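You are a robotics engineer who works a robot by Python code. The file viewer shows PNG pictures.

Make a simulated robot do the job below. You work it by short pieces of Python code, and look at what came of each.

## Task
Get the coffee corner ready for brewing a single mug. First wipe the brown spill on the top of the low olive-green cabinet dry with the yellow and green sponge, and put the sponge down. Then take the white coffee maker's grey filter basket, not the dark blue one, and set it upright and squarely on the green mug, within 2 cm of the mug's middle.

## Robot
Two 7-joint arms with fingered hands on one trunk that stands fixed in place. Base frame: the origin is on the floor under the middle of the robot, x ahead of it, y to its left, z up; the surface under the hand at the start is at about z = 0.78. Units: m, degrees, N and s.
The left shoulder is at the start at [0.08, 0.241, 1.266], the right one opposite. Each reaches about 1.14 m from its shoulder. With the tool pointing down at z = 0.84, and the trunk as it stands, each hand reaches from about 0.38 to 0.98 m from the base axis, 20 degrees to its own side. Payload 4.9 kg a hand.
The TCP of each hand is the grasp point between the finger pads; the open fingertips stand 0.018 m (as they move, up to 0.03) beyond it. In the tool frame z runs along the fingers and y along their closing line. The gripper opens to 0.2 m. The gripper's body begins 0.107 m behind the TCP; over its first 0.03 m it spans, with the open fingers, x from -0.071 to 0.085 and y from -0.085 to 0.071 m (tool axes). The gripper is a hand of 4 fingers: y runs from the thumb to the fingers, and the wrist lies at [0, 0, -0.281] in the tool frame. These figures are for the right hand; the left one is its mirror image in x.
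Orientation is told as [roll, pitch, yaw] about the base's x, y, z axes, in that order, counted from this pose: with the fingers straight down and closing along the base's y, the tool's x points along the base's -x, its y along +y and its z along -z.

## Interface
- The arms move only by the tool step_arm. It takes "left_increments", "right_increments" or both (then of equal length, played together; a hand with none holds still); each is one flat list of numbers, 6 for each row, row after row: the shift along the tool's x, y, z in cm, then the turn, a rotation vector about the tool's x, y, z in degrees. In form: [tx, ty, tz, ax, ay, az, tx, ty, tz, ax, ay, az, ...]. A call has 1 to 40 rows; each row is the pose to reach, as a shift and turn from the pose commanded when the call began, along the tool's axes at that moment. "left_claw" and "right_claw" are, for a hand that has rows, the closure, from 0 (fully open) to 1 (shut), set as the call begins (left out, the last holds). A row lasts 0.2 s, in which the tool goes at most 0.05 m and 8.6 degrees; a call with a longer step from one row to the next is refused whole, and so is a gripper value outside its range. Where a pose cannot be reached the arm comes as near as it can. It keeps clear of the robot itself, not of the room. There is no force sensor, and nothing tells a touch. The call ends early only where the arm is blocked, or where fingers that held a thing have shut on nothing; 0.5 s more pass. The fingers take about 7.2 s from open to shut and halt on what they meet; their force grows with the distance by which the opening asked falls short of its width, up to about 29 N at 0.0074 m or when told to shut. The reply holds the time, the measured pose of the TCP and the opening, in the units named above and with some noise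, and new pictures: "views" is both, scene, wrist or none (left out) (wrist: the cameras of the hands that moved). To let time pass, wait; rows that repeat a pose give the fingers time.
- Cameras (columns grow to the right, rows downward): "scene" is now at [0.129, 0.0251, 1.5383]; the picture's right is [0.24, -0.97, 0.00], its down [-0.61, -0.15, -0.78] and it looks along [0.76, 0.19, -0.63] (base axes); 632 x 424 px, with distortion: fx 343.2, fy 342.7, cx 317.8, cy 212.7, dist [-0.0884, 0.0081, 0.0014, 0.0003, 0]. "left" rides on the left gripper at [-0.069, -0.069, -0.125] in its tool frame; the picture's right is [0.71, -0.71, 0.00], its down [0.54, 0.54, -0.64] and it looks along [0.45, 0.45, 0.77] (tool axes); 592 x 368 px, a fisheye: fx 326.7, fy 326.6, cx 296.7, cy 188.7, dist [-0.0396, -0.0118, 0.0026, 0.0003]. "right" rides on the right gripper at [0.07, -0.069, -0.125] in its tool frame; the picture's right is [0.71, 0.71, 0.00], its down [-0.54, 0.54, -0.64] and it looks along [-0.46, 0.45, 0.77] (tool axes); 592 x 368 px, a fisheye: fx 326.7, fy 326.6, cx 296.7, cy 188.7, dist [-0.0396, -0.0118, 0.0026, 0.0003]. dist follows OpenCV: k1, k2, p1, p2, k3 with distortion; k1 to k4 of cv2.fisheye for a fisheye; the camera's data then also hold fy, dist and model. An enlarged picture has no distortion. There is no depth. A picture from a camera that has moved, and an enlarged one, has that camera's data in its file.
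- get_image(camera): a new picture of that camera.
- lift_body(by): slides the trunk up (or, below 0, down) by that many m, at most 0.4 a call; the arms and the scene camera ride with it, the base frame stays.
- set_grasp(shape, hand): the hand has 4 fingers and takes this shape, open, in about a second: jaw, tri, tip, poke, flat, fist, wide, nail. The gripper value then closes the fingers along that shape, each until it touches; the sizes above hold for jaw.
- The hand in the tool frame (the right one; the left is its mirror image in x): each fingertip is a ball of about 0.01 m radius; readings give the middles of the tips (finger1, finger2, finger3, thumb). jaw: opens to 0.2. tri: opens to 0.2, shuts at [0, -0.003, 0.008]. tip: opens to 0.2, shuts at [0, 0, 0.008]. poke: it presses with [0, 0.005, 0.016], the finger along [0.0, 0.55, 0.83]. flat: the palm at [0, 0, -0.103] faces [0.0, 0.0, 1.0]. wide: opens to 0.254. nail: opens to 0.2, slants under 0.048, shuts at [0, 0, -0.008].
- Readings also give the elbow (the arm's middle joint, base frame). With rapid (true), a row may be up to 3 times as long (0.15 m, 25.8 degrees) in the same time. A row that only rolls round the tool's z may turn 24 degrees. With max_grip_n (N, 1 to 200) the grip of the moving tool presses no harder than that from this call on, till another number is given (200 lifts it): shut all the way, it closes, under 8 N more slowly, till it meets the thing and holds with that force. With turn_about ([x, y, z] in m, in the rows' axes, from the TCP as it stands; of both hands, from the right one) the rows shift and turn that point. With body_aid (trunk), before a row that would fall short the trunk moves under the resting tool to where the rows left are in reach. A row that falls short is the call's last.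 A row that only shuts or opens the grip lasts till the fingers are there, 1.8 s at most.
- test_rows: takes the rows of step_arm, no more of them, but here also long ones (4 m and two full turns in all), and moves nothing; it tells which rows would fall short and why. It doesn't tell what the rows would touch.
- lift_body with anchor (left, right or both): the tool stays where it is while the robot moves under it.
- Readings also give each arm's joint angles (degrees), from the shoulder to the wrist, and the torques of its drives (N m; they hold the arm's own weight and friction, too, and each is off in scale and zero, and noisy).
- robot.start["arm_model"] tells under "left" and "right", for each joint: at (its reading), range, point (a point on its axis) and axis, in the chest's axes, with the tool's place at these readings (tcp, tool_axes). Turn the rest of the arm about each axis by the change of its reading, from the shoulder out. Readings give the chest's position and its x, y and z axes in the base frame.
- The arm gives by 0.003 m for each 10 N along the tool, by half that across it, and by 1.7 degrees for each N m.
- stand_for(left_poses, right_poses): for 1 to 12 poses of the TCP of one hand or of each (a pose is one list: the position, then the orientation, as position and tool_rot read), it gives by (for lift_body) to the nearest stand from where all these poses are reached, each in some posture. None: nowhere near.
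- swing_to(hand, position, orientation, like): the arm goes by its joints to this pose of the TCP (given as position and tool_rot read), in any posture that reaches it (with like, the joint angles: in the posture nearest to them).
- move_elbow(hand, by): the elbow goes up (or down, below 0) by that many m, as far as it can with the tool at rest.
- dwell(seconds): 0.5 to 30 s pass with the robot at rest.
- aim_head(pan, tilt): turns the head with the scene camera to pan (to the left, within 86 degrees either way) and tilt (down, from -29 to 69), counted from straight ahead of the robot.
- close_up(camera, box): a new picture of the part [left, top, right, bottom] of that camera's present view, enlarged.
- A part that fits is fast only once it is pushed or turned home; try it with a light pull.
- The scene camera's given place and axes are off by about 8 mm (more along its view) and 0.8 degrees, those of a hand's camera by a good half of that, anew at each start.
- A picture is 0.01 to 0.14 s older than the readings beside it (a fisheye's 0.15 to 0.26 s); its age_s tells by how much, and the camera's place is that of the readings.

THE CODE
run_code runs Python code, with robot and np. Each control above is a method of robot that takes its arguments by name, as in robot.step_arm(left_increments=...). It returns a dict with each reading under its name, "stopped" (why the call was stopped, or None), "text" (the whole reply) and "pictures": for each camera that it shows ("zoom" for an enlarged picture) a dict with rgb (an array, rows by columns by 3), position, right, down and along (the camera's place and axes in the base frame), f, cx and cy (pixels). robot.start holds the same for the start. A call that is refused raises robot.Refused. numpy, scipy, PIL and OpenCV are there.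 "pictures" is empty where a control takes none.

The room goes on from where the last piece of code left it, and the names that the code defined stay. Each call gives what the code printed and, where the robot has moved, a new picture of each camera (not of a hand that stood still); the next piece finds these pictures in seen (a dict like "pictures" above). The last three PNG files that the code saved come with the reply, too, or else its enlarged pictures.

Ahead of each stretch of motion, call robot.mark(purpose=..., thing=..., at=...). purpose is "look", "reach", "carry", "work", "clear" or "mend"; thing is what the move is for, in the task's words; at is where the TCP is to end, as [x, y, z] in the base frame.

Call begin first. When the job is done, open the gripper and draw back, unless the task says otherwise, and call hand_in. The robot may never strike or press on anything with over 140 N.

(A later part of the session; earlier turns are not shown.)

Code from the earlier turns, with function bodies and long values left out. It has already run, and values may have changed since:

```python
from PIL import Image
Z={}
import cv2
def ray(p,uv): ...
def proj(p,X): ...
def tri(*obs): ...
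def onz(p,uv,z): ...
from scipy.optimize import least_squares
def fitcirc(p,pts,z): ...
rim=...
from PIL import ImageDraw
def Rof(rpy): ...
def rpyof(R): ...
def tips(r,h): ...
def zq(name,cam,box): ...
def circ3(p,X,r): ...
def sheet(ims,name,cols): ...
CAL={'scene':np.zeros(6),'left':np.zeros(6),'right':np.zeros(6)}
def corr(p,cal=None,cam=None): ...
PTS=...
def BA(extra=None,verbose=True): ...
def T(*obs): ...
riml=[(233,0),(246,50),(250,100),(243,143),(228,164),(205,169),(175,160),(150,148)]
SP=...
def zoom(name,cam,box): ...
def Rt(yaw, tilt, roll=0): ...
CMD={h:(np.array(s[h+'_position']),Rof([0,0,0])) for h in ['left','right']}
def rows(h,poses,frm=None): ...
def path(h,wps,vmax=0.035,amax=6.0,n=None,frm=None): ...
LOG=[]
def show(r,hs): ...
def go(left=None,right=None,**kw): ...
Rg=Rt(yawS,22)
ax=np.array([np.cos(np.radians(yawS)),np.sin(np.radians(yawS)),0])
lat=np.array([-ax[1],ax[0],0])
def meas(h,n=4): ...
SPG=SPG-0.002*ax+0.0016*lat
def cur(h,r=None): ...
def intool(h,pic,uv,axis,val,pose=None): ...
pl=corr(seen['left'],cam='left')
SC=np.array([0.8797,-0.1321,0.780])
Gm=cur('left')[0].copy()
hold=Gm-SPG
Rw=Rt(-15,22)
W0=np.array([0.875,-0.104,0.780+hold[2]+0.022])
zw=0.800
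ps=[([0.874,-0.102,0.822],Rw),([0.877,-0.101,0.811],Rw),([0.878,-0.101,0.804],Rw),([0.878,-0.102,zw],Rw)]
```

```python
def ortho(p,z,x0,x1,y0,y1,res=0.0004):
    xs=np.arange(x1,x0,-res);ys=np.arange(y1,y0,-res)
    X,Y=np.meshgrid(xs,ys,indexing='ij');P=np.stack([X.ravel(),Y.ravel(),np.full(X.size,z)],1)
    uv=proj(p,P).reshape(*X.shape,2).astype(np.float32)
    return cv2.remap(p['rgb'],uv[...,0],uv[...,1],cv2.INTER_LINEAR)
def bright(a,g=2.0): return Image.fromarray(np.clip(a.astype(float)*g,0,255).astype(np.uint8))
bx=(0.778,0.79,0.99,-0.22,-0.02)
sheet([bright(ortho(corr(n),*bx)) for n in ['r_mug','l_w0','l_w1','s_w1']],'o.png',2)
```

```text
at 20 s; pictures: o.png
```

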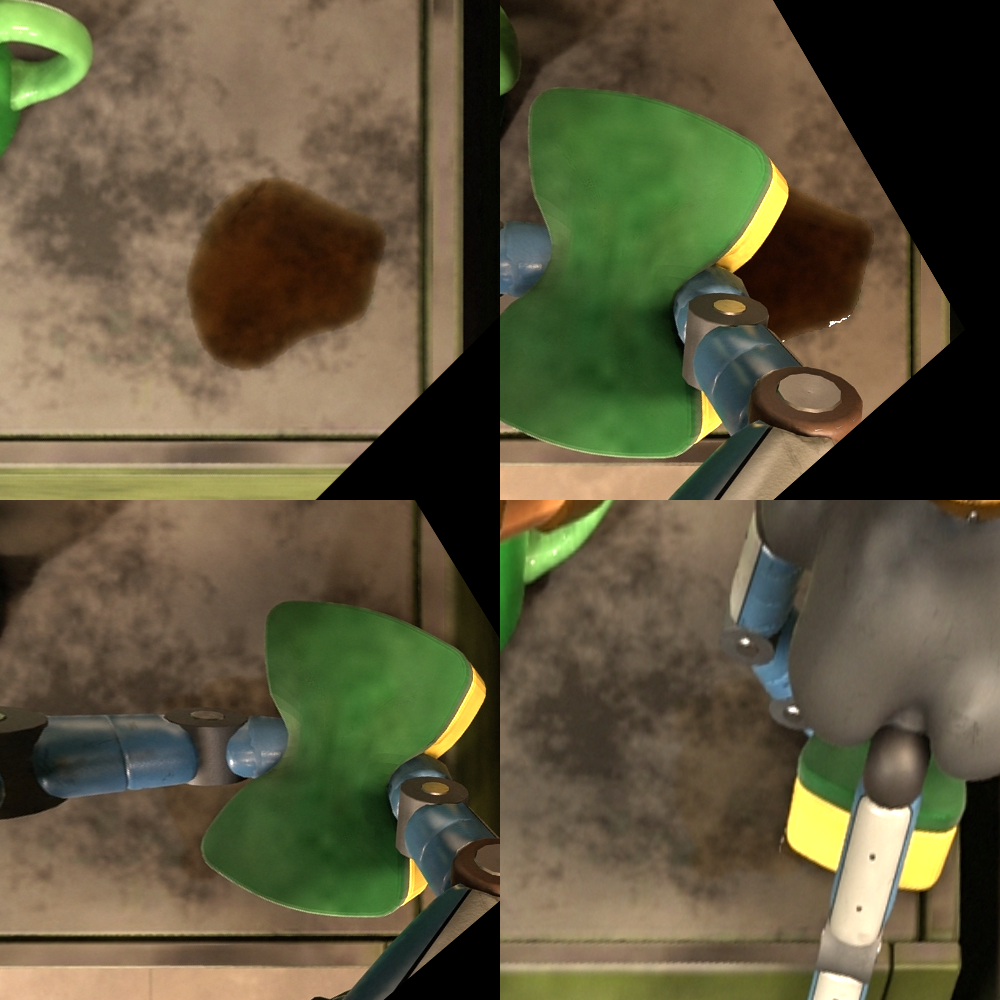

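```python
zw=0.7975
robot.mark(purpose='work',thing='brown spill',at=[0.878,-0.098,zw])
ps=[]
for k in range(1,31):
    a=np.pi*k/6
    ps.append(([0.878+0.006*np.sin(a),-0.137-0.039*np.cos(a),zw],Rw))
r=go(left=ps)
zoom('s_w2','scene',[385,215,495,310])
zoom('l_w2','left',[180,0,440,240])
sheet([bright(ortho(corr(n),*bx)) for n in ['r_mug','l_w2','s_w2']],'o.png',3)
```

```text
t 26.1 stopped None chest [0.0071, -0.0011, 1.2656]
left [0.8793, -0.1008, 0.7973] [0.1, -22.1, -15.2] cmd [ 0.878  -0.098   0.7975] [  0. -22. -15.] w 0.0334
  q [5.6, 73.5, -91.5, 60.3, -119.9, 64.3, -44.1] tau [-0.48, 36.26, 12.97, 2.44, -0.32, 0.33, 0.05] elbow [0.5085, 0.2455, 1.1395]
  tips [[-0.1291, -0.0001, 0.0007], [-0.0007, 0.0217, 0.0039], [0.1214, 0.0001, 0.0038], [-0.0002, -0.0151, 0.0033]]
at 26 s; pictures: scene, left, s_w2.png, l_w2.png, o.png
```

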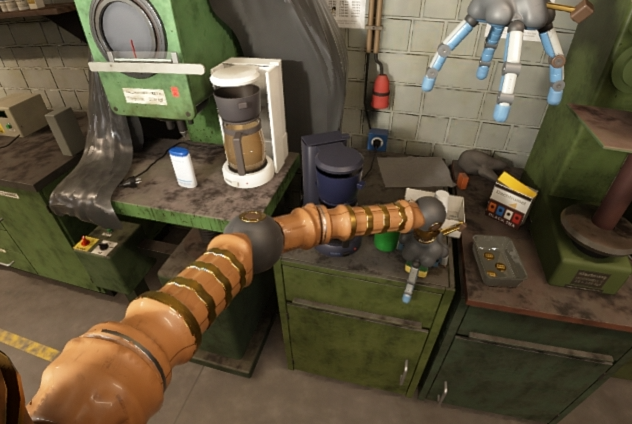

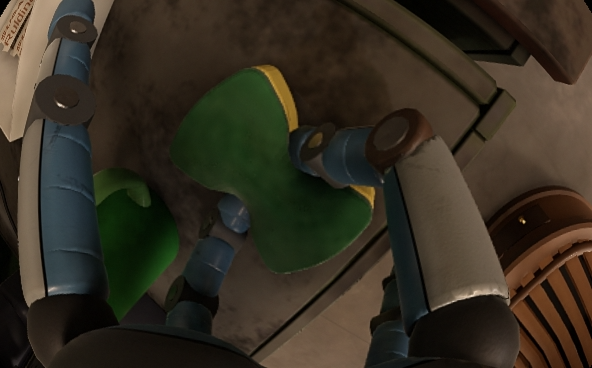

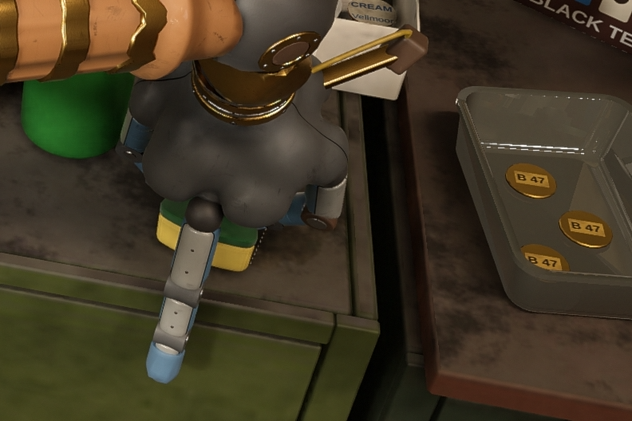

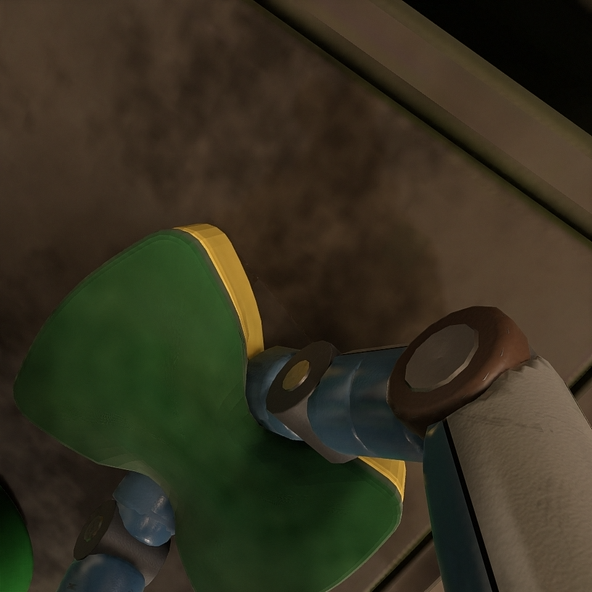

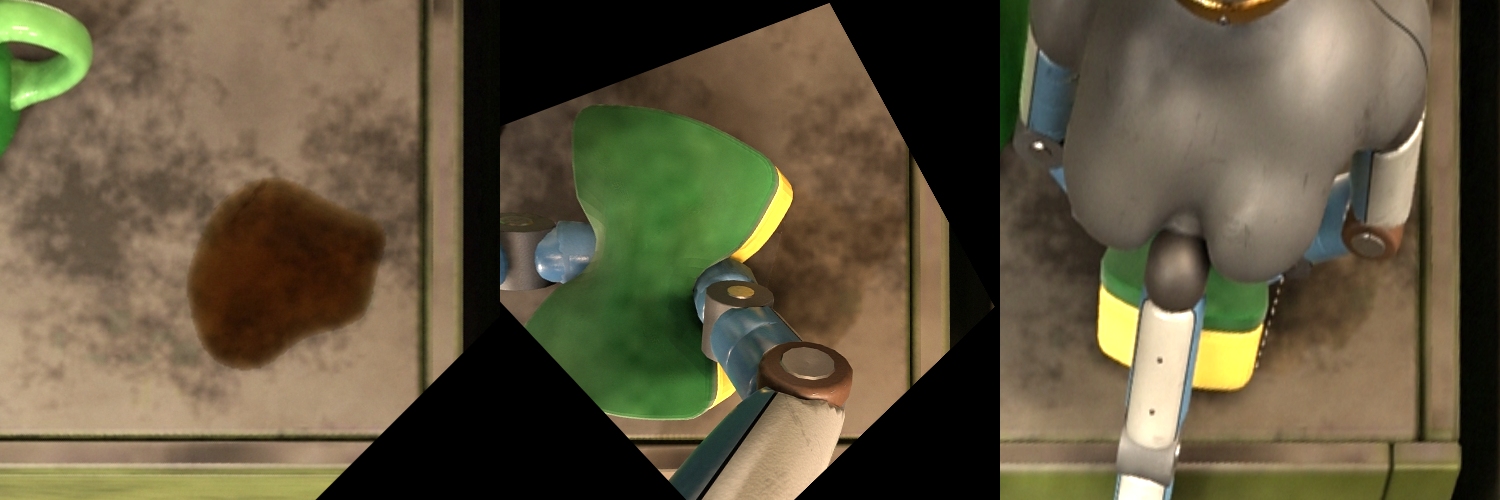

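```python
robot.mark(purpose='carry',thing='yellow and green sponge',at=list(map(float,Gm)))
ps=path('left',[([0.868,-0.10,0.83],Rw),([0.80,-0.075,0.885],Rw),([0.765,-0.05,0.905],Rw)],vmax=0.035)
r=go(left=ps)
zq('s_w3','scene',[385,225,485,305])
zq('r_w3','right',[215,0,315,100])
uv=proj(corr(robot.get_image(camera='left')['pictures']['left'],cam='left'),SC)[0];print(uv)
zq('l_w3','left',[uv[0]-90,max(0,uv[1]-90),uv[0]+90,uv[1]+90])
sheet([bright(ortho(corr(n),*bx)) for n in ['r_mug','r_w3','l_w3','s_w3']],'o.png',2)
```

```text
t 28.2 stopped None chest [0.0071, -0.0007, 1.2661]
left [0.766, -0.0524, 0.9024] [0.1, -22.0, -15.2] cmd [ 0.765 -0.05   0.905] [  0. -22. -15.] w 0.0334
  q [21.2, 78.8, -91.5, 94.9, -120.8, 78.3, -29.1] tau [-1.72, 32.81, 18.39, 3.18, -0.6, 0.02, 0.06] elbow [0.5066, 0.3607, 1.1773]
  tips [[-0.1291, -0.0001, 0.0007], [-0.0001, 0.0225, 0.0039], [0.1214, 0.0001, 0.0038], [-0.0002, -0.0151, 0.0033]]
[265.0272 -24.6841]
at 28 s; pictures: scene, left, o.png
```

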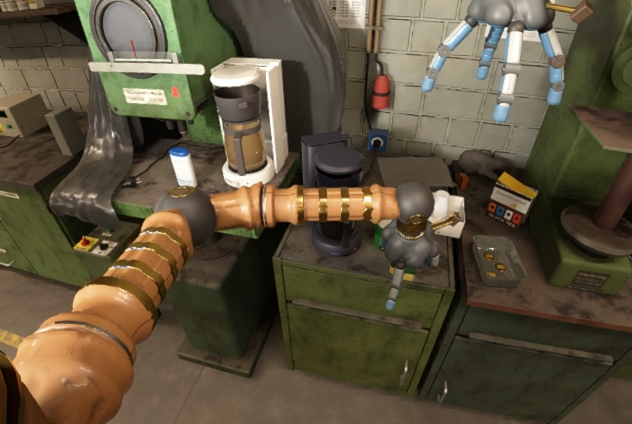

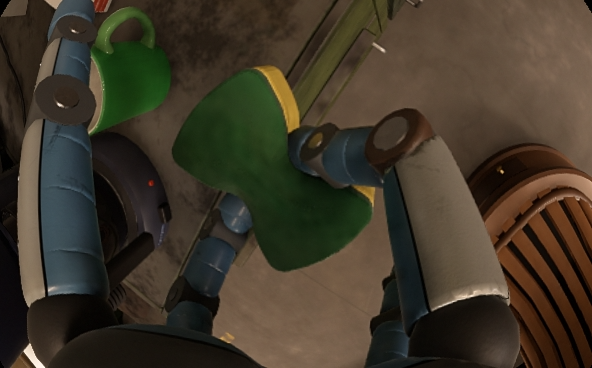

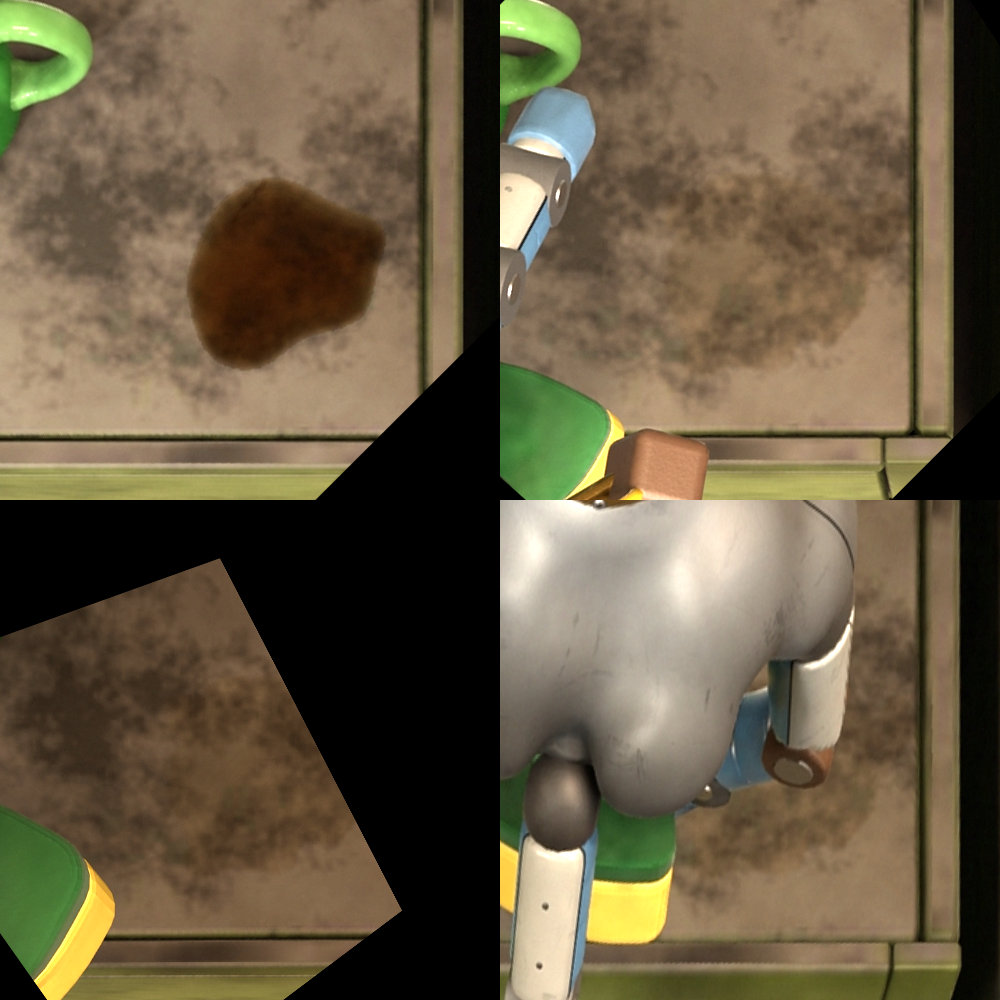

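```python
def chroma(n,z=0.778):
    a=ortho(corr(n),z,*bx[1:]).astype(np.float32);a=cv2.GaussianBlur(a,(0,0),3)+1
    c=np.log(a[...,0]/a[...,2]);L=np.log(a.mean(2))
    return c,L
def cmap(n):
    c,L=chroma(n)
    m=np.zeros(c.shape,bool);m[385:425,130:400]=1;m[190:330,60:130]=1
    if n[0]=='r': m[20:150,130:400]=1
    m&=L>2.5
    k=np.polyfit(L[m],c[m],1);d=c-np.polyval(k,L)
    print(n,k,'left',d[300:340,190:240].mean().round(3),'mid',d[220:300,240:300].mean().round(3),'right',d[220:300,310:355].mean().round(3))
    return Image.fromarray(cv2.applyColorMap(np.clip((d+0.05)/0.35*255,0,255).astype(np.uint8),cv2.COLORMAP_VIRIDIS)[...,::-1])
sheet([cmap(n) for n in ['r_mug','r_w3','s_w1','l_w3']],'o.png',2)
```

```text
r_mug [-0.0609  0.6497] left 1.114 mid 1.561 right 1.416
r_w3 [-0.0468  0.6245] left 0.109 mid 0.116 right 0.12
s_w1 [-0.0816  0.6849] left 0.154 mid 0.129 right -0.154
l_w3 [-0.1157  1.0101] left 0.131 mid 0.135 right -0.514
at 28 s; pictures: o.png
```

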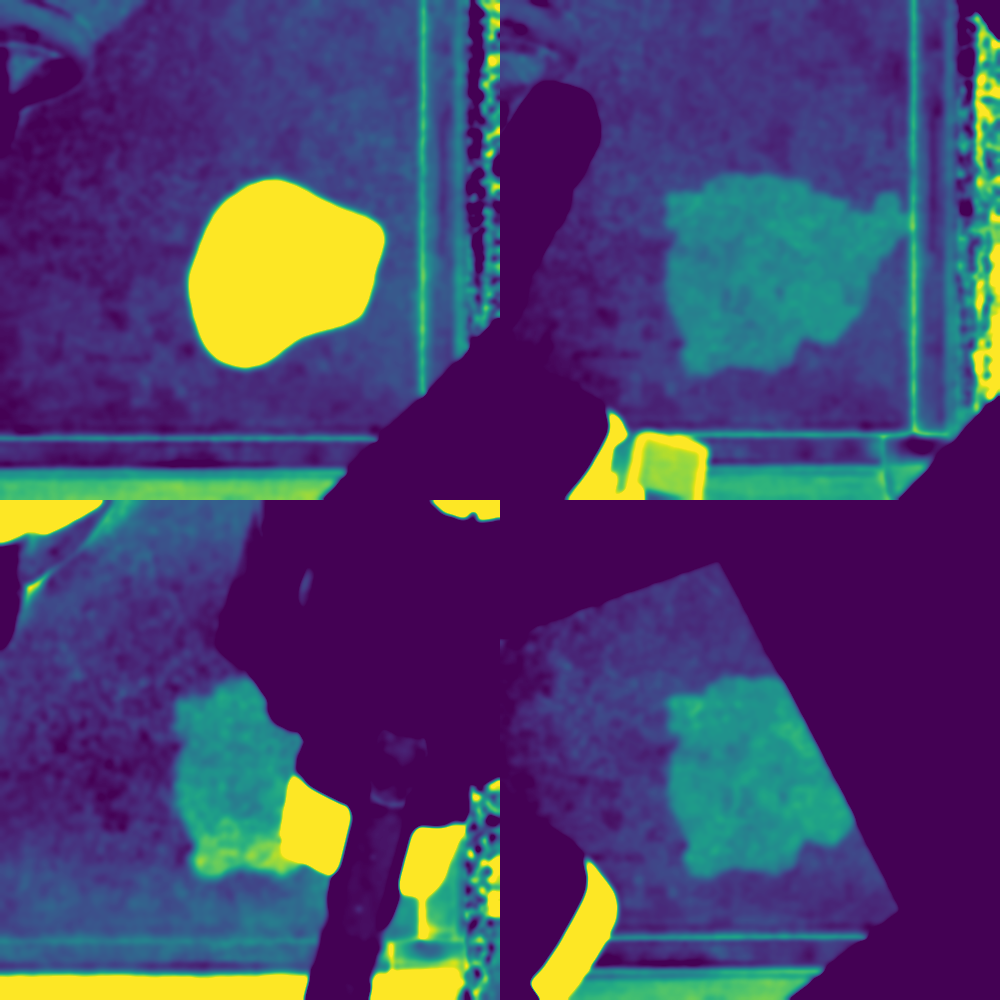

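```python
r=robot.dwell(seconds=8);LOG.append(r);show(r,['left'])
zq('r_w4','right',[215,0,315,100])
sheet([cmap(n) for n in ['r_w3','r_w4']]+[bright(ortho(corr(n),*bx)) for n in ['r_w3','r_w4']],'o.png',2)
```

```text
t 36.2 stopped None chest [0.0071, -0.0006, 1.2661]
left [0.766, -0.0519, 0.9025] [0.1, -22.0, -15.2] cmd [ 0.765 -0.05   0.905] [  0. -22. -15.] w 0.0334
  q [21.2, 78.8, -91.5, 94.9, -120.7, 78.3, -29.2] tau [-0.79, 33.09, 16.42, 3.09, -0.69, -0.1, 0.02] elbow [0.5066, 0.3607, 1.1773]
  tips [[-0.1291, -0.0001, 0.0007], [-0.0001, 0.0225, 0.0039], [0.1214, 0.0001, 0.0038], [-0.0002, -0.0151, 0.0033]]
r_w3 [-0.0468  0.6245] left 0.109 mid 0.116 right 0.12
r_w4 [-0.0452  0.6187] left 0.063 mid 0.066 right 0.071
at 36 s; pictures: scene, o.png
```

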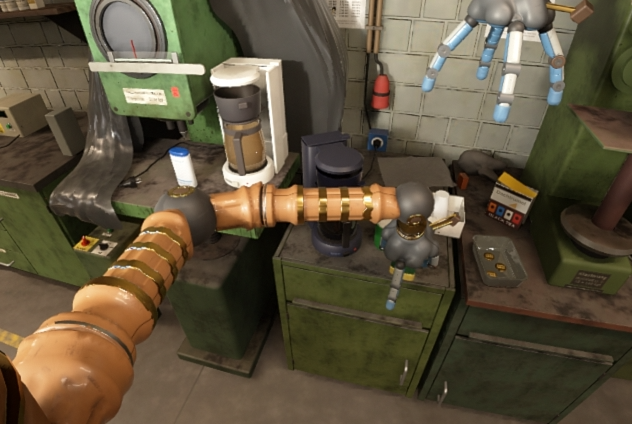

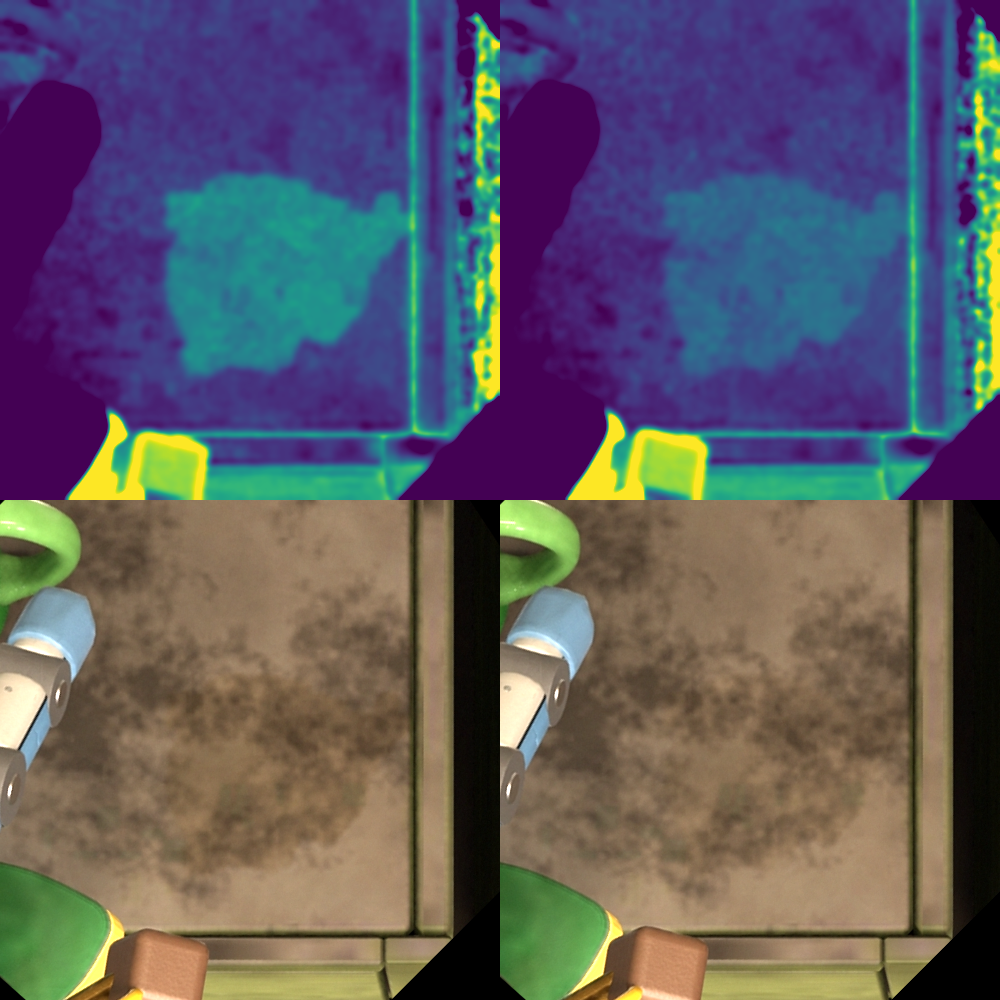

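```python
CMD['left']=cur('left')
Gb=Gm+[0.003,0,-0.001]
robot.mark(purpose='carry',thing='yellow and green sponge',at=list(map(float,Gb)))
ps=path('left',[([0.69,0.04,0.96],Rt(-19,22)),([0.66,0.25,1.015],Rt(-24,22)),([0.71,0.53,1.04],Rg),([0.785,0.582,1.015],Rg),(Gb+[0,0,0.008],Rg)],vmax=0.04)
print(robot.test_rows(left_increments=rows('left',ps))['text'])
r=go(left=ps)
CMD['left']=cur('left')
r=go(left=[(Gb+[0,0,0.003],Rg),(Gb,Rg)])
zoom('s_sp4','scene',[145,150,265,235])
```

```text
every row is in reach
left fingertips at the last pose, as now bent (base frame): [[0.906, 0.522, 1.032], [0.812, 0.598, 0.981], [0.702, 0.632, 0.935], [0.794, 0.565, 0.981]]
t 42.0 stopped None chest [0.0064, 0.0026, 1.2663]
left [0.7995, 0.5803, 0.9848] [0.1, -21.6, -28.1] cmd [0.8019 0.5791 0.9827] [  0.  -22.  -28.5] w 0.0334
  q [67.5, 82.8, -82.0, 75.4, -91.3, 75.3, -111.8] tau [0.26, 37.39, 16.53, 2.45, 0.16, -0.38, 0.13] elbow [0.291, 0.6345, 1.2156]
  tips [[-0.1291, -0.0001, 0.0007], [-0.0001, 0.0225, 0.0039], [0.1214, 0.0001, 0.0038], [-0.0002, -0.0151, 0.0033]]
t 42.8 stopped None chest [0.0065, 0.0026, 1.2663]
left [0.8026, 0.5785, 0.9746] [0.0, -22.4, -28.5] cmd [0.8019 0.5791 0.9747] [  0.  -22.  -28.5] w 0.0334
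  q [67.3, 81.9, -82.2, 74.9, -91.4, 74.4, -112.8] tau [-0.11, 37.58, 16.36, 2.67, 0.23, -0.47, 0.24] elbow [0.2882, 0.6351, 1.209]
  tips [[-0.1291, -0.0001, 0.0007], [-0.0001, 0.0225, 0.0039], [0.1214, 0.0001, 0.0038], [-0.0002, -0.0151, 0.0033]]
at 43 s; pictures: scene, left, s_sp4.png
```

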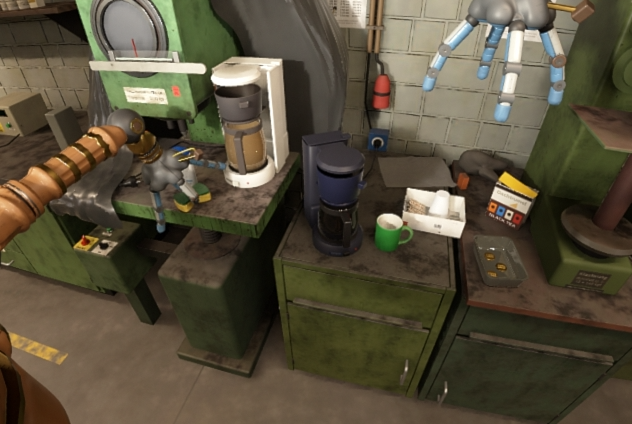

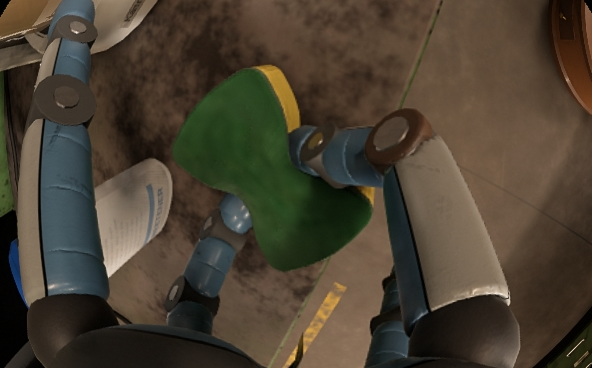

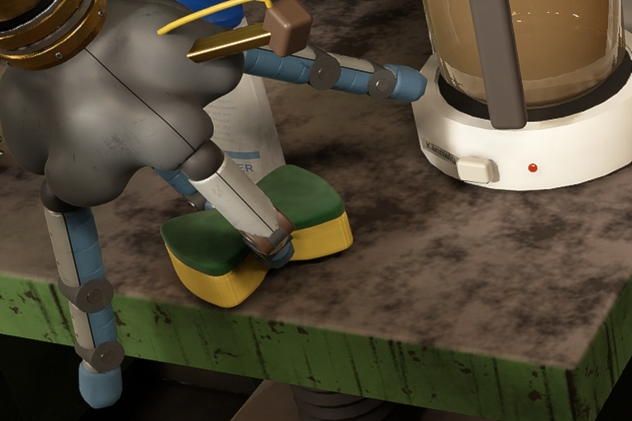

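```python
Lpark=np.array([0.62,0.63,1.08])
robot.mark(purpose='clear',thing='yellow and green sponge',at=list(map(float,Lpark)))
r=go(left=[(Gb,Rg)],left_claw=0.52)
if r['left_grip_width']>0.08:
    ps=path('left',[(Gb-0.035*ax+[0,0,0.04],Rg),([0.70,0.615,1.06],Rg),(Lpark,Rg)],vmax=0.03)
    r=go(left=ps)
zoom('s_sp5','scene',[150,140,250,230])
zq('r_w5','right',[215,0,315,100])
sheet([cmap('r_w5'),bright(ortho(corr('r_w5'),*bx))],'o.png',2)
zoom('tab2','scene',[234,96,258,112])
```

```text
t 44.1 stopped None chest [0.0064, 0.0026, 1.2663]
left [0.8023, 0.5785, 0.9747] [0.0, -22.4, -28.5] cmd [0.8019 0.5791 0.9747] [  0.  -22.  -28.5] w 0.0976
  q [67.4, 82.0, -82.2, 75.0, -91.4, 74.3, -112.8] tau [-0.63, 36.06, 17.31, 2.49, 0.36, -0.44, 0.11] elbow [0.2907, 0.638, 1.2086]
  tips [[-0.1457, -0.0003, -0.0129], [-0.0001, 0.0582, 0.0082], [0.1459, 0.0002, -0.0126], [0.0007, -0.0582, 0.0087]]
t 46.6 stopped None chest [0.0044, 0.0033, 1.266]
left [0.6205, 0.6322, 1.079] [0.0, -22.3, -28.9] cmd [0.62 0.63 1.08] [  0.  -22.  -28.5] w 0.0971
  q [90.1, 85.4, -75.9, 98.0, -84.6, 83.6, -111.4] tau [-0.7, 31.5, 16.47, 1.39, 0.41, -0.31, 0.22] elbow [0.1195, 0.6907, 1.2401]
  tips [[-0.1457, -0.0003, -0.0129], [-0.0001, 0.0582, 0.0082], [0.1456, 0.0005, -0.014], [0.0007, -0.0582, 0.0087]]
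r_w5 [-0.0981  0.7953] left 0.058 mid 0.042 right 0.038
at 47 s; pictures: scene, left, s_sp5.png, o.png, tab2.png
```

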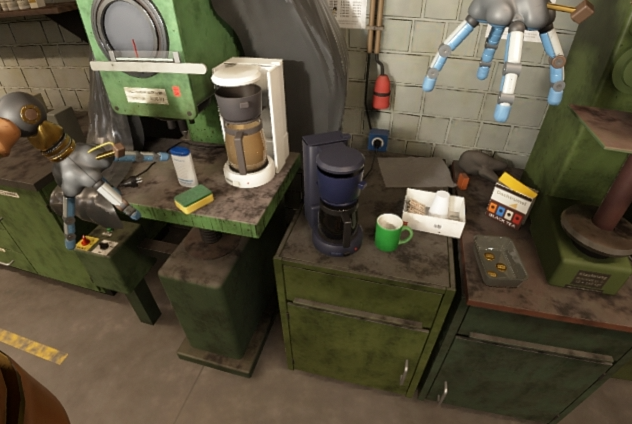

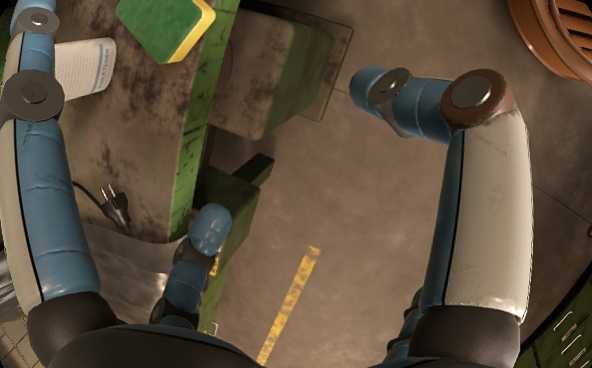

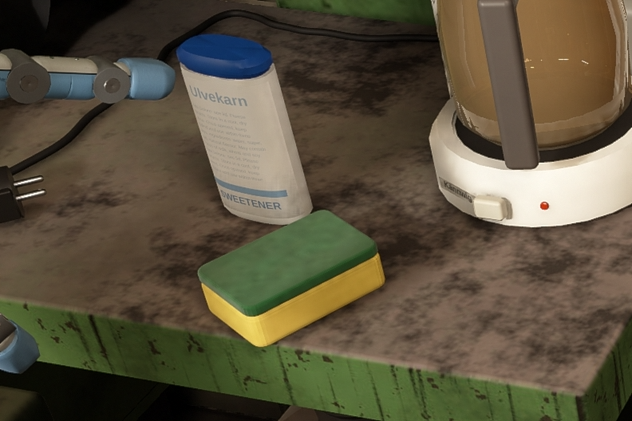

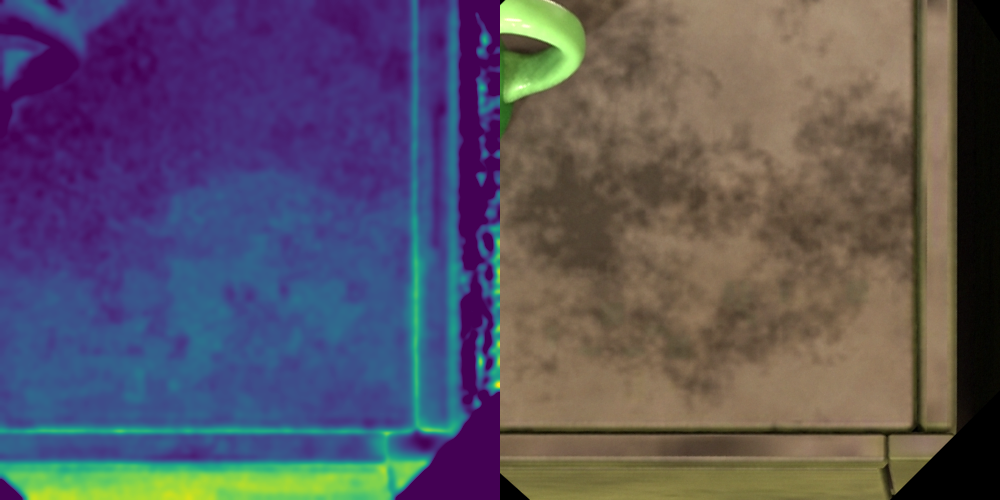

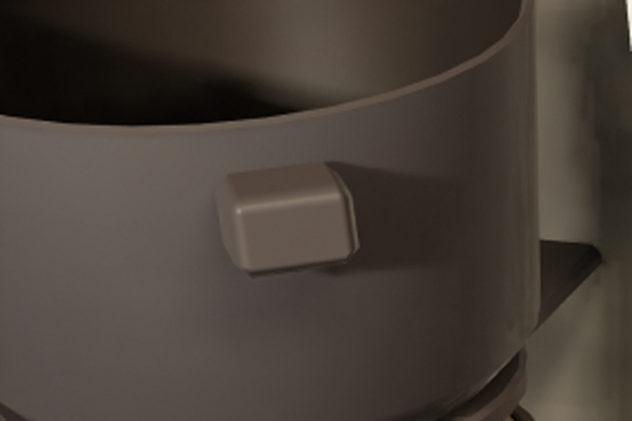

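```python
def fitcirc3(obs,x0):
    def res(a):
        out=[]
        for n,pts in obs:
            p=corr(n);t=np.linspace(0,2*np.pi,1440)
            C=np.stack([a[0]+a[3]*np.cos(t),a[1]+a[3]*np.sin(t),a[2]+0*t],1)
            for uv in pts:
                o,d=ray(p,uv);D=np.cross(C-o,d);i=np.argmin((D**2).sum(1))
                tg=np.array([-np.sin(t[i]),np.cos(t[i]),0]);nn=np.cross(tg,d);nn/=np.linalg.norm(nn)
                out.append((C[i]-o)@nn)
        return out
    r=least_squares(res,x0,x_scale=0.01,diff_step=1e-4);return r.x,np.abs(r.fun).max()
print(fitcirc3([('basket',rim),('l_test',riml)],[0.997,0.48,1.229,0.065]))
print('tab face centre',T(('tab',(288,189)),('l_basket',(392,50))))
print('tab left top corner',T(('tab',(246,168)),('l_basket',(391,88))),T(('tab',(254,215)),('l_basket',(412,98))))
for z in [1.208,1.212,1.216,1.22]:
    print(z,[onz(corr('tab2'),uv,z)[:2] for uv in [(240,209),(343,196),(226,174),(327,162)]])
print('wing bottom',onz(corr('white'),(392,341),0.949))
```

```text
(array([0.9952, 0.4786, 1.2299, 0.0653]), np.float64(0.0013363056017379608))
tab face centre (array([0.9289, 0.4321, 1.2127]), [0.0008, 0.0008])
tab left top corner (array([0.9236, 0.4415, 1.2191]), [0.0001, 0.0001]) (array([0.9223, 0.4391, 1.2078]), [0.0013, 0.0013])
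1.208 [array([0.9497, 0.4547]), array([0.9608, 0.4376]), array([0.9665, 0.4653]), array([0.9773, 0.4482])]
1.212 [array([0.9401, 0.4497]), array([0.951 , 0.4328]), array([0.9566, 0.4602]), array([0.9673, 0.4433])]
1.216 [array([0.9304, 0.4446]), array([0.9413, 0.428 ]), array([0.9468, 0.455 ]), array([0.9573, 0.4384])]
1.22 [array([0.9208, 0.4396]), array([0.9315, 0.4232]), array([0.937 , 0.4499]), array([0.9474, 0.4334])]
wing bottom [1.0196 0.3921 0.949 ]
at 47 s; pictures: none, as the robot has not moved
```

```python
CMD['right']=cur('right')
az=33.5;dv=np.array([np.cos(np.radians(az)),np.sin(np.radians(az)),0]);lv=np.array([-dv[1],dv[0],0])
TAB=np.array([0.928,0.432,1.213])
Rb=Rt(az,90)
preB=TAB-0.075*dv
ps=path('right',[([0.76,0.10,1.29],Rt(15,45)),([0.78,0.31,1.222],Rt(31,84)),(preB-0.04*dv,Rb),(preB,Rb)],vmax=0.024,amax=5)
print(len(ps))
for p,R in ps:print(p,rpyof(R).round(0),'wrist',p-0.281*R[:,2])
print(robot.test_rows(right_increments=rows('right',ps+[(TAB,Rb)]))['text'])
MUG=np.array([0.9495,0.0085,0.872])
for a2 in [33.5,20,10]:
    d2=np.array([np.cos(np.radians(a2)),np.sin(np.radians(a2)),0]);R2=Rt(a2,90)
    print(a2,robot.test_rows(right_increments=rows('right',ps+[(TAB,Rb),(TAB-0.17*dv,Rb),([0.74,0.1,1.18],R2),([0.80,-0.05,1.02],R2),(MUG-0.082*d2+[0,0,0.055],R2),(MUG-0.2*d2+[0,0,0.07],R2)]))['text'])
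```

```text
28
[ 0.7769 -0.1254  1.3562] [-0. -1.  0.] wrist [ 0.7737 -0.1249  1.6372]
[ 0.7752 -0.1143  1.3531] [-0. -3.  1.] wrist [ 0.7608 -0.1141  1.6337]
[ 0.7725 -0.0958  1.3479] [-0. -7.  2.] wrist [ 0.7398 -0.0968  1.627 ]
[ 0.7697 -0.0736  1.3416] [  0. -11.   4.] wrist [ 0.7153 -0.0771  1.6172]
[ 0.7672 -0.0513  1.3352] [  0. -16.   5.] wrist [ 0.6918 -0.0586  1.6058]
[ 0.7652 -0.029   1.3287] [  0. -20.   6.] wrist [ 0.6694 -0.041   1.5926]
[ 0.7635 -0.0068  1.3222] [  0. -24.   8.] wrist [ 0.6484 -0.0242  1.5779]
[0.7622 0.0155 1.3156] [  0. -29.   9.] wrist [ 0.6287 -0.0082  1.5617]
[0.7611 0.0378 1.3089] [  0. -33.  11.] wrist [0.6105 0.0072 1.5441]
[0.7605 0.0601 1.3022] [  0. -37.  12.] wrist [0.5939 0.0223 1.5253]
[0.7601 0.0824 1.2954] [  0. -42.  14.] wrist [0.5788 0.037  1.5053]
[0.76   0.1046 1.2886] [ -0. -46.  15.] wrist [0.5654 0.0516 1.4842]
[0.7603 0.1267 1.2813] [ -0. -50.  17.] wrist [0.5537 0.0647 1.4614]
[0.761  0.1487 1.2737] [ -0. -55.  19.] wrist [0.5439 0.0763 1.4368]
[0.7621 0.1706 1.2659] [  0. -59.  20.] wrist [0.5363 0.0872 1.4108]
[0.7636 0.1925 1.258 ] [  0. -63.  22.] wrist [0.531  0.0976 1.3839]
[0.7655 0.2144 1.2502] [  1. -68.  23.] wrist [0.5281 0.1083 1.3566]
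[0.7679 0.2362 1.2426] [  1. -72.  25.] wrist [0.5275 0.1195 1.3295]
[0.7708 0.2582 1.2355] [  1. -76.  27.] wrist [0.5292 0.1317 1.3033]
[0.7742 0.2803 1.229 ] [  1. -80.  29.] wrist [0.5329 0.1452 1.2789]
[0.7784 0.3025 1.2235] [  0. -83.  30.] wrist [0.5384 0.1605 1.2575]
[0.7861 0.3239 1.2193] [ -0. -86.  32.] wrist [0.5477 0.1766 1.2399]
[0.8008 0.3415 1.2159] [ -0. -88.  33.] wrist [0.5644 0.19   1.2256]
[0.8181 0.357  1.2137] [ -0. -90.  34.] wrist [0.5833 0.2027 1.2159]
solution.py:74: UserWarning: Gimbal lock detected. Setting third angle to zero since it is not possible to uniquely determine all angles.
[0.8361 0.3717 1.213 ] [ 34. -90.   0.] wrist [0.6018 0.2167 1.213 ]
[0.852  0.3828 1.213 ] [ 34. -90.   0.] wrist [0.6177 0.2277 1.213 ]
[0.8621 0.3887 1.213 ] [ 34. -90.   0.] wrist [0.6277 0.2336 1.213 ]
[0.8655 0.3906 1.213 ] [ 34. -90.   0.] wrist [0.6311 0.2355 1.213 ]
every row is in reach
right fingertips at the last pose, as now bent (base frame): [[0.931, 0.435, 1.105], [0.87, 0.526, 1.214], [0.93, 0.435, 1.323], [0.991, 0.344, 1.214]]
33.5 every row is in reach
right fingertips at the last pose, as now bent (base frame): [[0.787, -0.098, 0.834], [0.726, -0.008, 0.943], [0.786, -0.099, 1.052], [0.848, -0.19, 0.943]]
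20 every row is in reach
right fingertips at the last pose, as now bent (base frame): [[0.767, -0.058, 0.834], [0.729, 0.044, 0.943], [0.766, -0.058, 1.052], [0.804, -0.162, 0.943]]
10 every row is in reach
right fingertips at the last pose, as now bent (base frame): [[0.758, -0.026, 0.834], [0.738, 0.081, 0.943], [0.757, -0.026, 1.052], [0.777, -0.134, 0.943]]
at 47 s; pictures: scene
```

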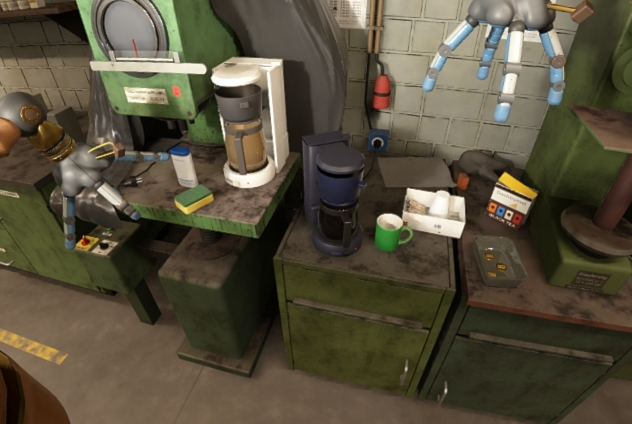

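```python
import warnings;warnings.filterwarnings('ignore')
robot.mark(purpose='reach',thing="white coffee maker's grey filter basket",at=list(map(float,TAB)))
r=go(right=ps,right_claw=0.77)
zoom('r_b1','right',[170,40,420,290])
zoom('s_b1','scene',[200,60,320,160])
```

```text
t 52.7 stopped None chest [0.0055, 0.0051, 1.2664]
right [0.8634, 0.3908, 1.2143] [36.0, -89.8, -2.3] cmd [0.8655 0.3906 1.213 ] [ 33.5 -90.    0. ] w 0.0462
  q [-3.7, 87.7, -93.4, 77.9, -5.3, -48.0, 5.4] tau [-5.01, 40.08, 18.81, 3.59, -1.73, -0.52, 0.28] elbow [0.524, -0.1706, 1.2484]
  tips [[0.0318, 0.0001, 0.0082], [-0.0002, 0.0327, 0.0079], [-0.0333, 0.0002, 0.0087], [-0.0005, -0.0331, 0.0075]]
at 53 s; pictures: scene, right, r_b1.png, s_b1.png
```

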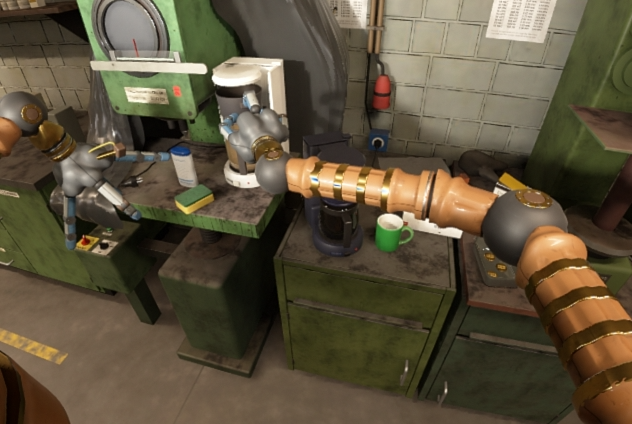

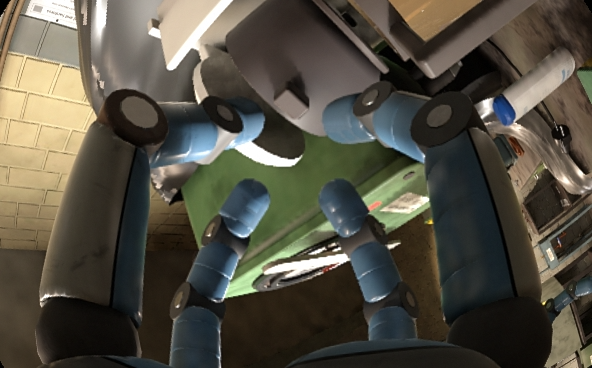

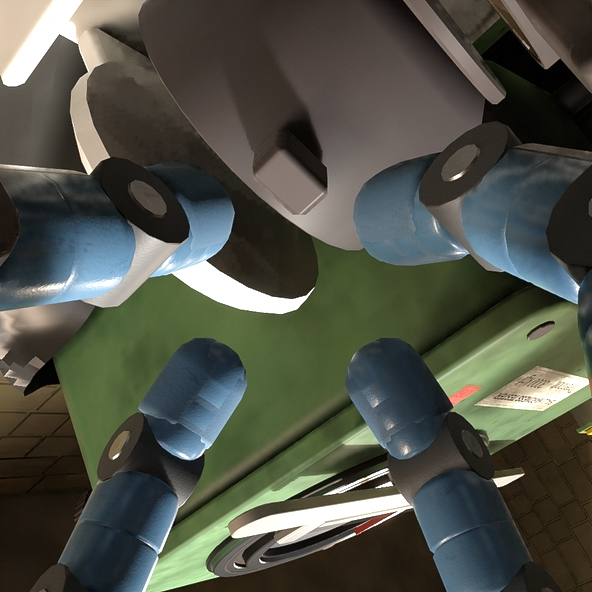

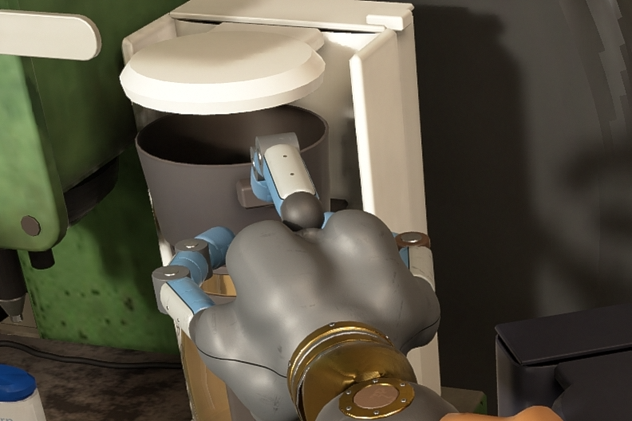

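```python
def upright(name,src,target,f,size=(900,900),g=1.3):
    # resample an enlarged picture to an upright virtual camera (already corrected)
    srcs=[corr(n) for n in (src if isinstance(src,list) else [src])]
    o=np.array(srcs[0]['position']);a=np.array(target)-o;a/=np.linalg.norm(a)
    rt=np.cross(a,[0,0,1]);rt/=np.linalg.norm(rt);dn=np.cross(a,rt)
    w,h=size;U,V=np.meshgrid(np.arange(w),np.arange(h))
    D=((U-w/2)/f)[...,None]*rt+((V-h/2)/f)[...,None]*dn+a
    out=np.zeros((h,w,3),np.uint8)
    for p in srcs:
        uv=proj(p,np.array(p['position'])+D.reshape(-1,3)).reshape(h,w,2).astype(np.float32)
        im=cv2.remap(p['rgb'],uv[...,0],uv[...,1],cv2.INTER_CUBIC)
        m=(uv[...,0]>1)&(uv[...,0]<p['rgb'].shape[1]-2)&(uv[...,1]>1)&(uv[...,1]<p['rgb'].shape[0]-2)
        out[m]=im[m]
    Z[name]=dict(rgb=out,position=o,right=rt,down=dn,along=a,f=f,cx=w/2,cy=h/2,cam='virt')
    Image.fromarray((255*(out/255.)**(1/g)).astype(np.uint8)).save(name+'.png')
CAL['virt']=np.zeros(6)
zoom('r_tab','right',[260,70,325,135])
zq('r_b2','right',[160,0,480,130]);zq('r_b3','right',[290,0,440,90])
upright('u_b',['r_b2','r_b1','r_b3'],[0.995,0.479,1.195],1200)
```

```text
at 53 s; pictures: r_tab.png, u_b.png
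```

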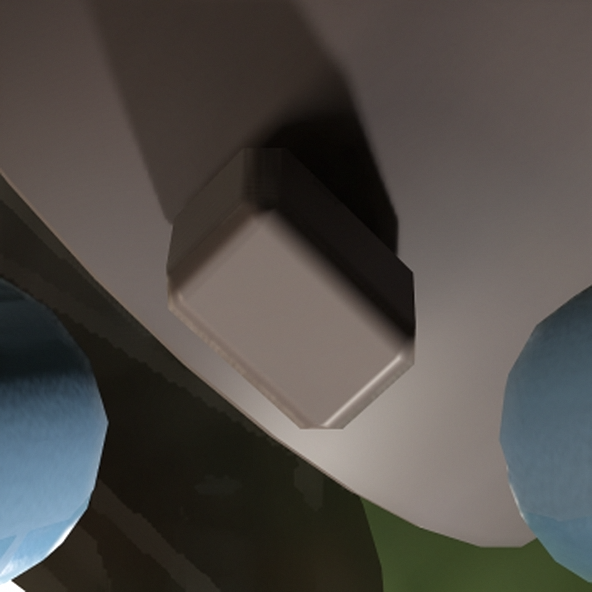

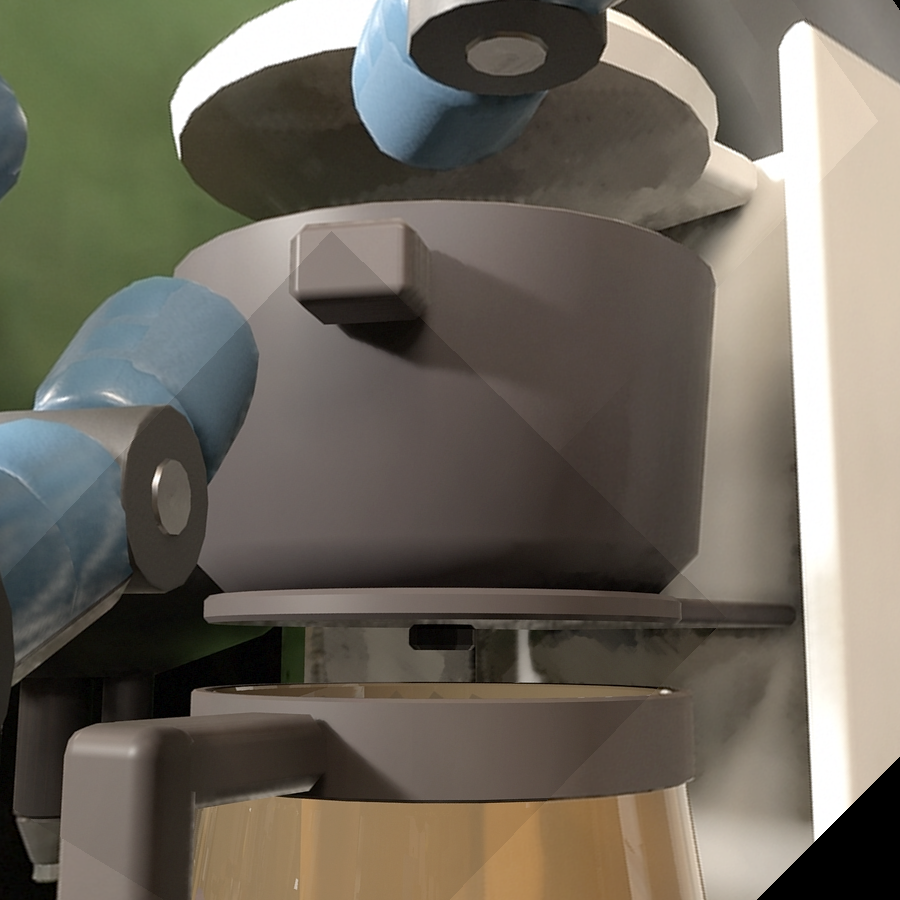

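```python
pr,Rr=cur('right')
def tl(X): return Rr.T@(X-pr)
# check calibration against the finger tips
im=Image.fromarray(Z['r_b1']['rgb']).resize((1184,1184),Image.BICUBIC);d=ImageDraw.Draw(im)
for t in [(0.033,0,0.008),(0,0.033,0.008),(-0.033,0,0.008),(0,-0.033,0.008)]:
    d.line([tuple(2*x+0.5) for x in circ3(corr('r_b1'),pr+Rr@np.array(t),0.01)],fill='red')
im.save('chk.png')
print('rivet',T(*PTS['rivet']),T(*PTS['rivet'],('r_b1',(541,331))))
print('tab face',T(('tab',(288,190)),('r_tab',(290,320))),T(('tab',(288,190)),('l_basket',(392,50)),('r_tab',(290,320))),T(('l_basket',(392,50)),('r_tab',(290,320))))
print('tab TL',T(('tab',(247,169)),('r_tab',(321,424)),('l_basket',(391,88))))
print('tab TR',T(('tab',(322,162)),('r_tab',(176,294))))
rimu=[(178,265),(215,238),(265,218),(330,205),(400,200),(470,201),(540,207),(600,218),(660,233),(700,254)]
print('rim',fitcirc3([('basket',rim),('l_test',riml),('u_b',rimu)],[0.997,0.48,1.229,0.065]))
print('rim',fitcirc3([('basket',rim),('u_b',rimu)],[0.997,0.48,1.229,0.065]))
headu=[(181,135),(205,95),(235,76),(290,58),(640,80),(685,103),(708,140),(700,178),(185,170),(215,200)]
heads=[(145,128),(180,144),(230,151),(290,149),(340,138),(380,122)]
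print('head',fitcirc3([('basket',heads),('u_b',headu)],[0.997,0.48,1.26,0.065]))
C=np.array([0.9955,0.479,0])
def atdist(n,uv,off=0):
    p=corr(n);o,d=ray(p,uv);a=(C-o)*[1,1,0];L=np.linalg.norm(a);a/=L
    return o+d*(L+off)/(d@a)
for nm,uv,off in [('spout bottom',(441,650),-0.006),('spout L',(409,636),0),('spout R',(473,636),0),('ring top front',(441,588),-0.056),('ring bot front',(441,616),-0.056),('ring L',(204,606),0),('ring R',(681,611),0),('shoulder R',(698,553),0),('rim R',(716,275),0),('rim L',(174,272),0),('carafe top',(441,701),-0.058),('plate top',(780,604),0.0),('plate bot',(780,627),0)]:
    print(nm,atdist('u_b',uv,off))
```

```text
rivet (array([0.8803, 0.5763, 1.1988]), [0.0001, 0.0001]) (array([0.8781, 0.5747, 1.2012]), [0.0012, 0.001, 0.0008])
tab face (array([0.9232, 0.4293, 1.2151]), [0.0008, 0.0008]) (array([0.926 , 0.4312, 1.2154]), [0.002, 0.0015, 0.0012]) (array([0.9264, 0.4316, 1.217 ]), [0.0004, 0.0004])
tab TL (array([0.9209, 0.4404, 1.2216]), [0.0017, 0.0011, 0.0012])
tab TR (array([0.9287, 0.4214, 1.221 ]), [0.0006, 0.0006])
rim (array([0.9913, 0.4766, 1.2323, 0.065 ]), np.float64(0.0025873367101191397))
rim (array([0.9894, 0.4759, 1.2321, 0.0654]), np.float64(0.0008622002991582393))
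head (array([0.9894, 0.4756, 1.2654, 0.0652]), np.float64(0.0008641506972933352))
spout bottom [0.9896 0.4763 1.1463]
spout L [0.988  0.486  1.1497]
spout R [0.9993 0.4755 1.1497]
ring top front [0.9557 0.4395 1.1585]
ring bot front [0.9557 0.4395 1.153 ]
ring L [0.9518 0.5199 1.1568]
ring R [1.036  0.4411 1.1556]
shoulder R [1.0393 0.438  1.1696]
rim R [1.0443 0.4333 1.2399]
rim L [0.9442 0.527  1.2407]
carafe top [0.9544 0.438  1.1369]
plate top [1.0535 0.4247 1.1573]
plate bot [1.0533 0.4249 1.1518]
at 53 s; pictures: chk.png
```

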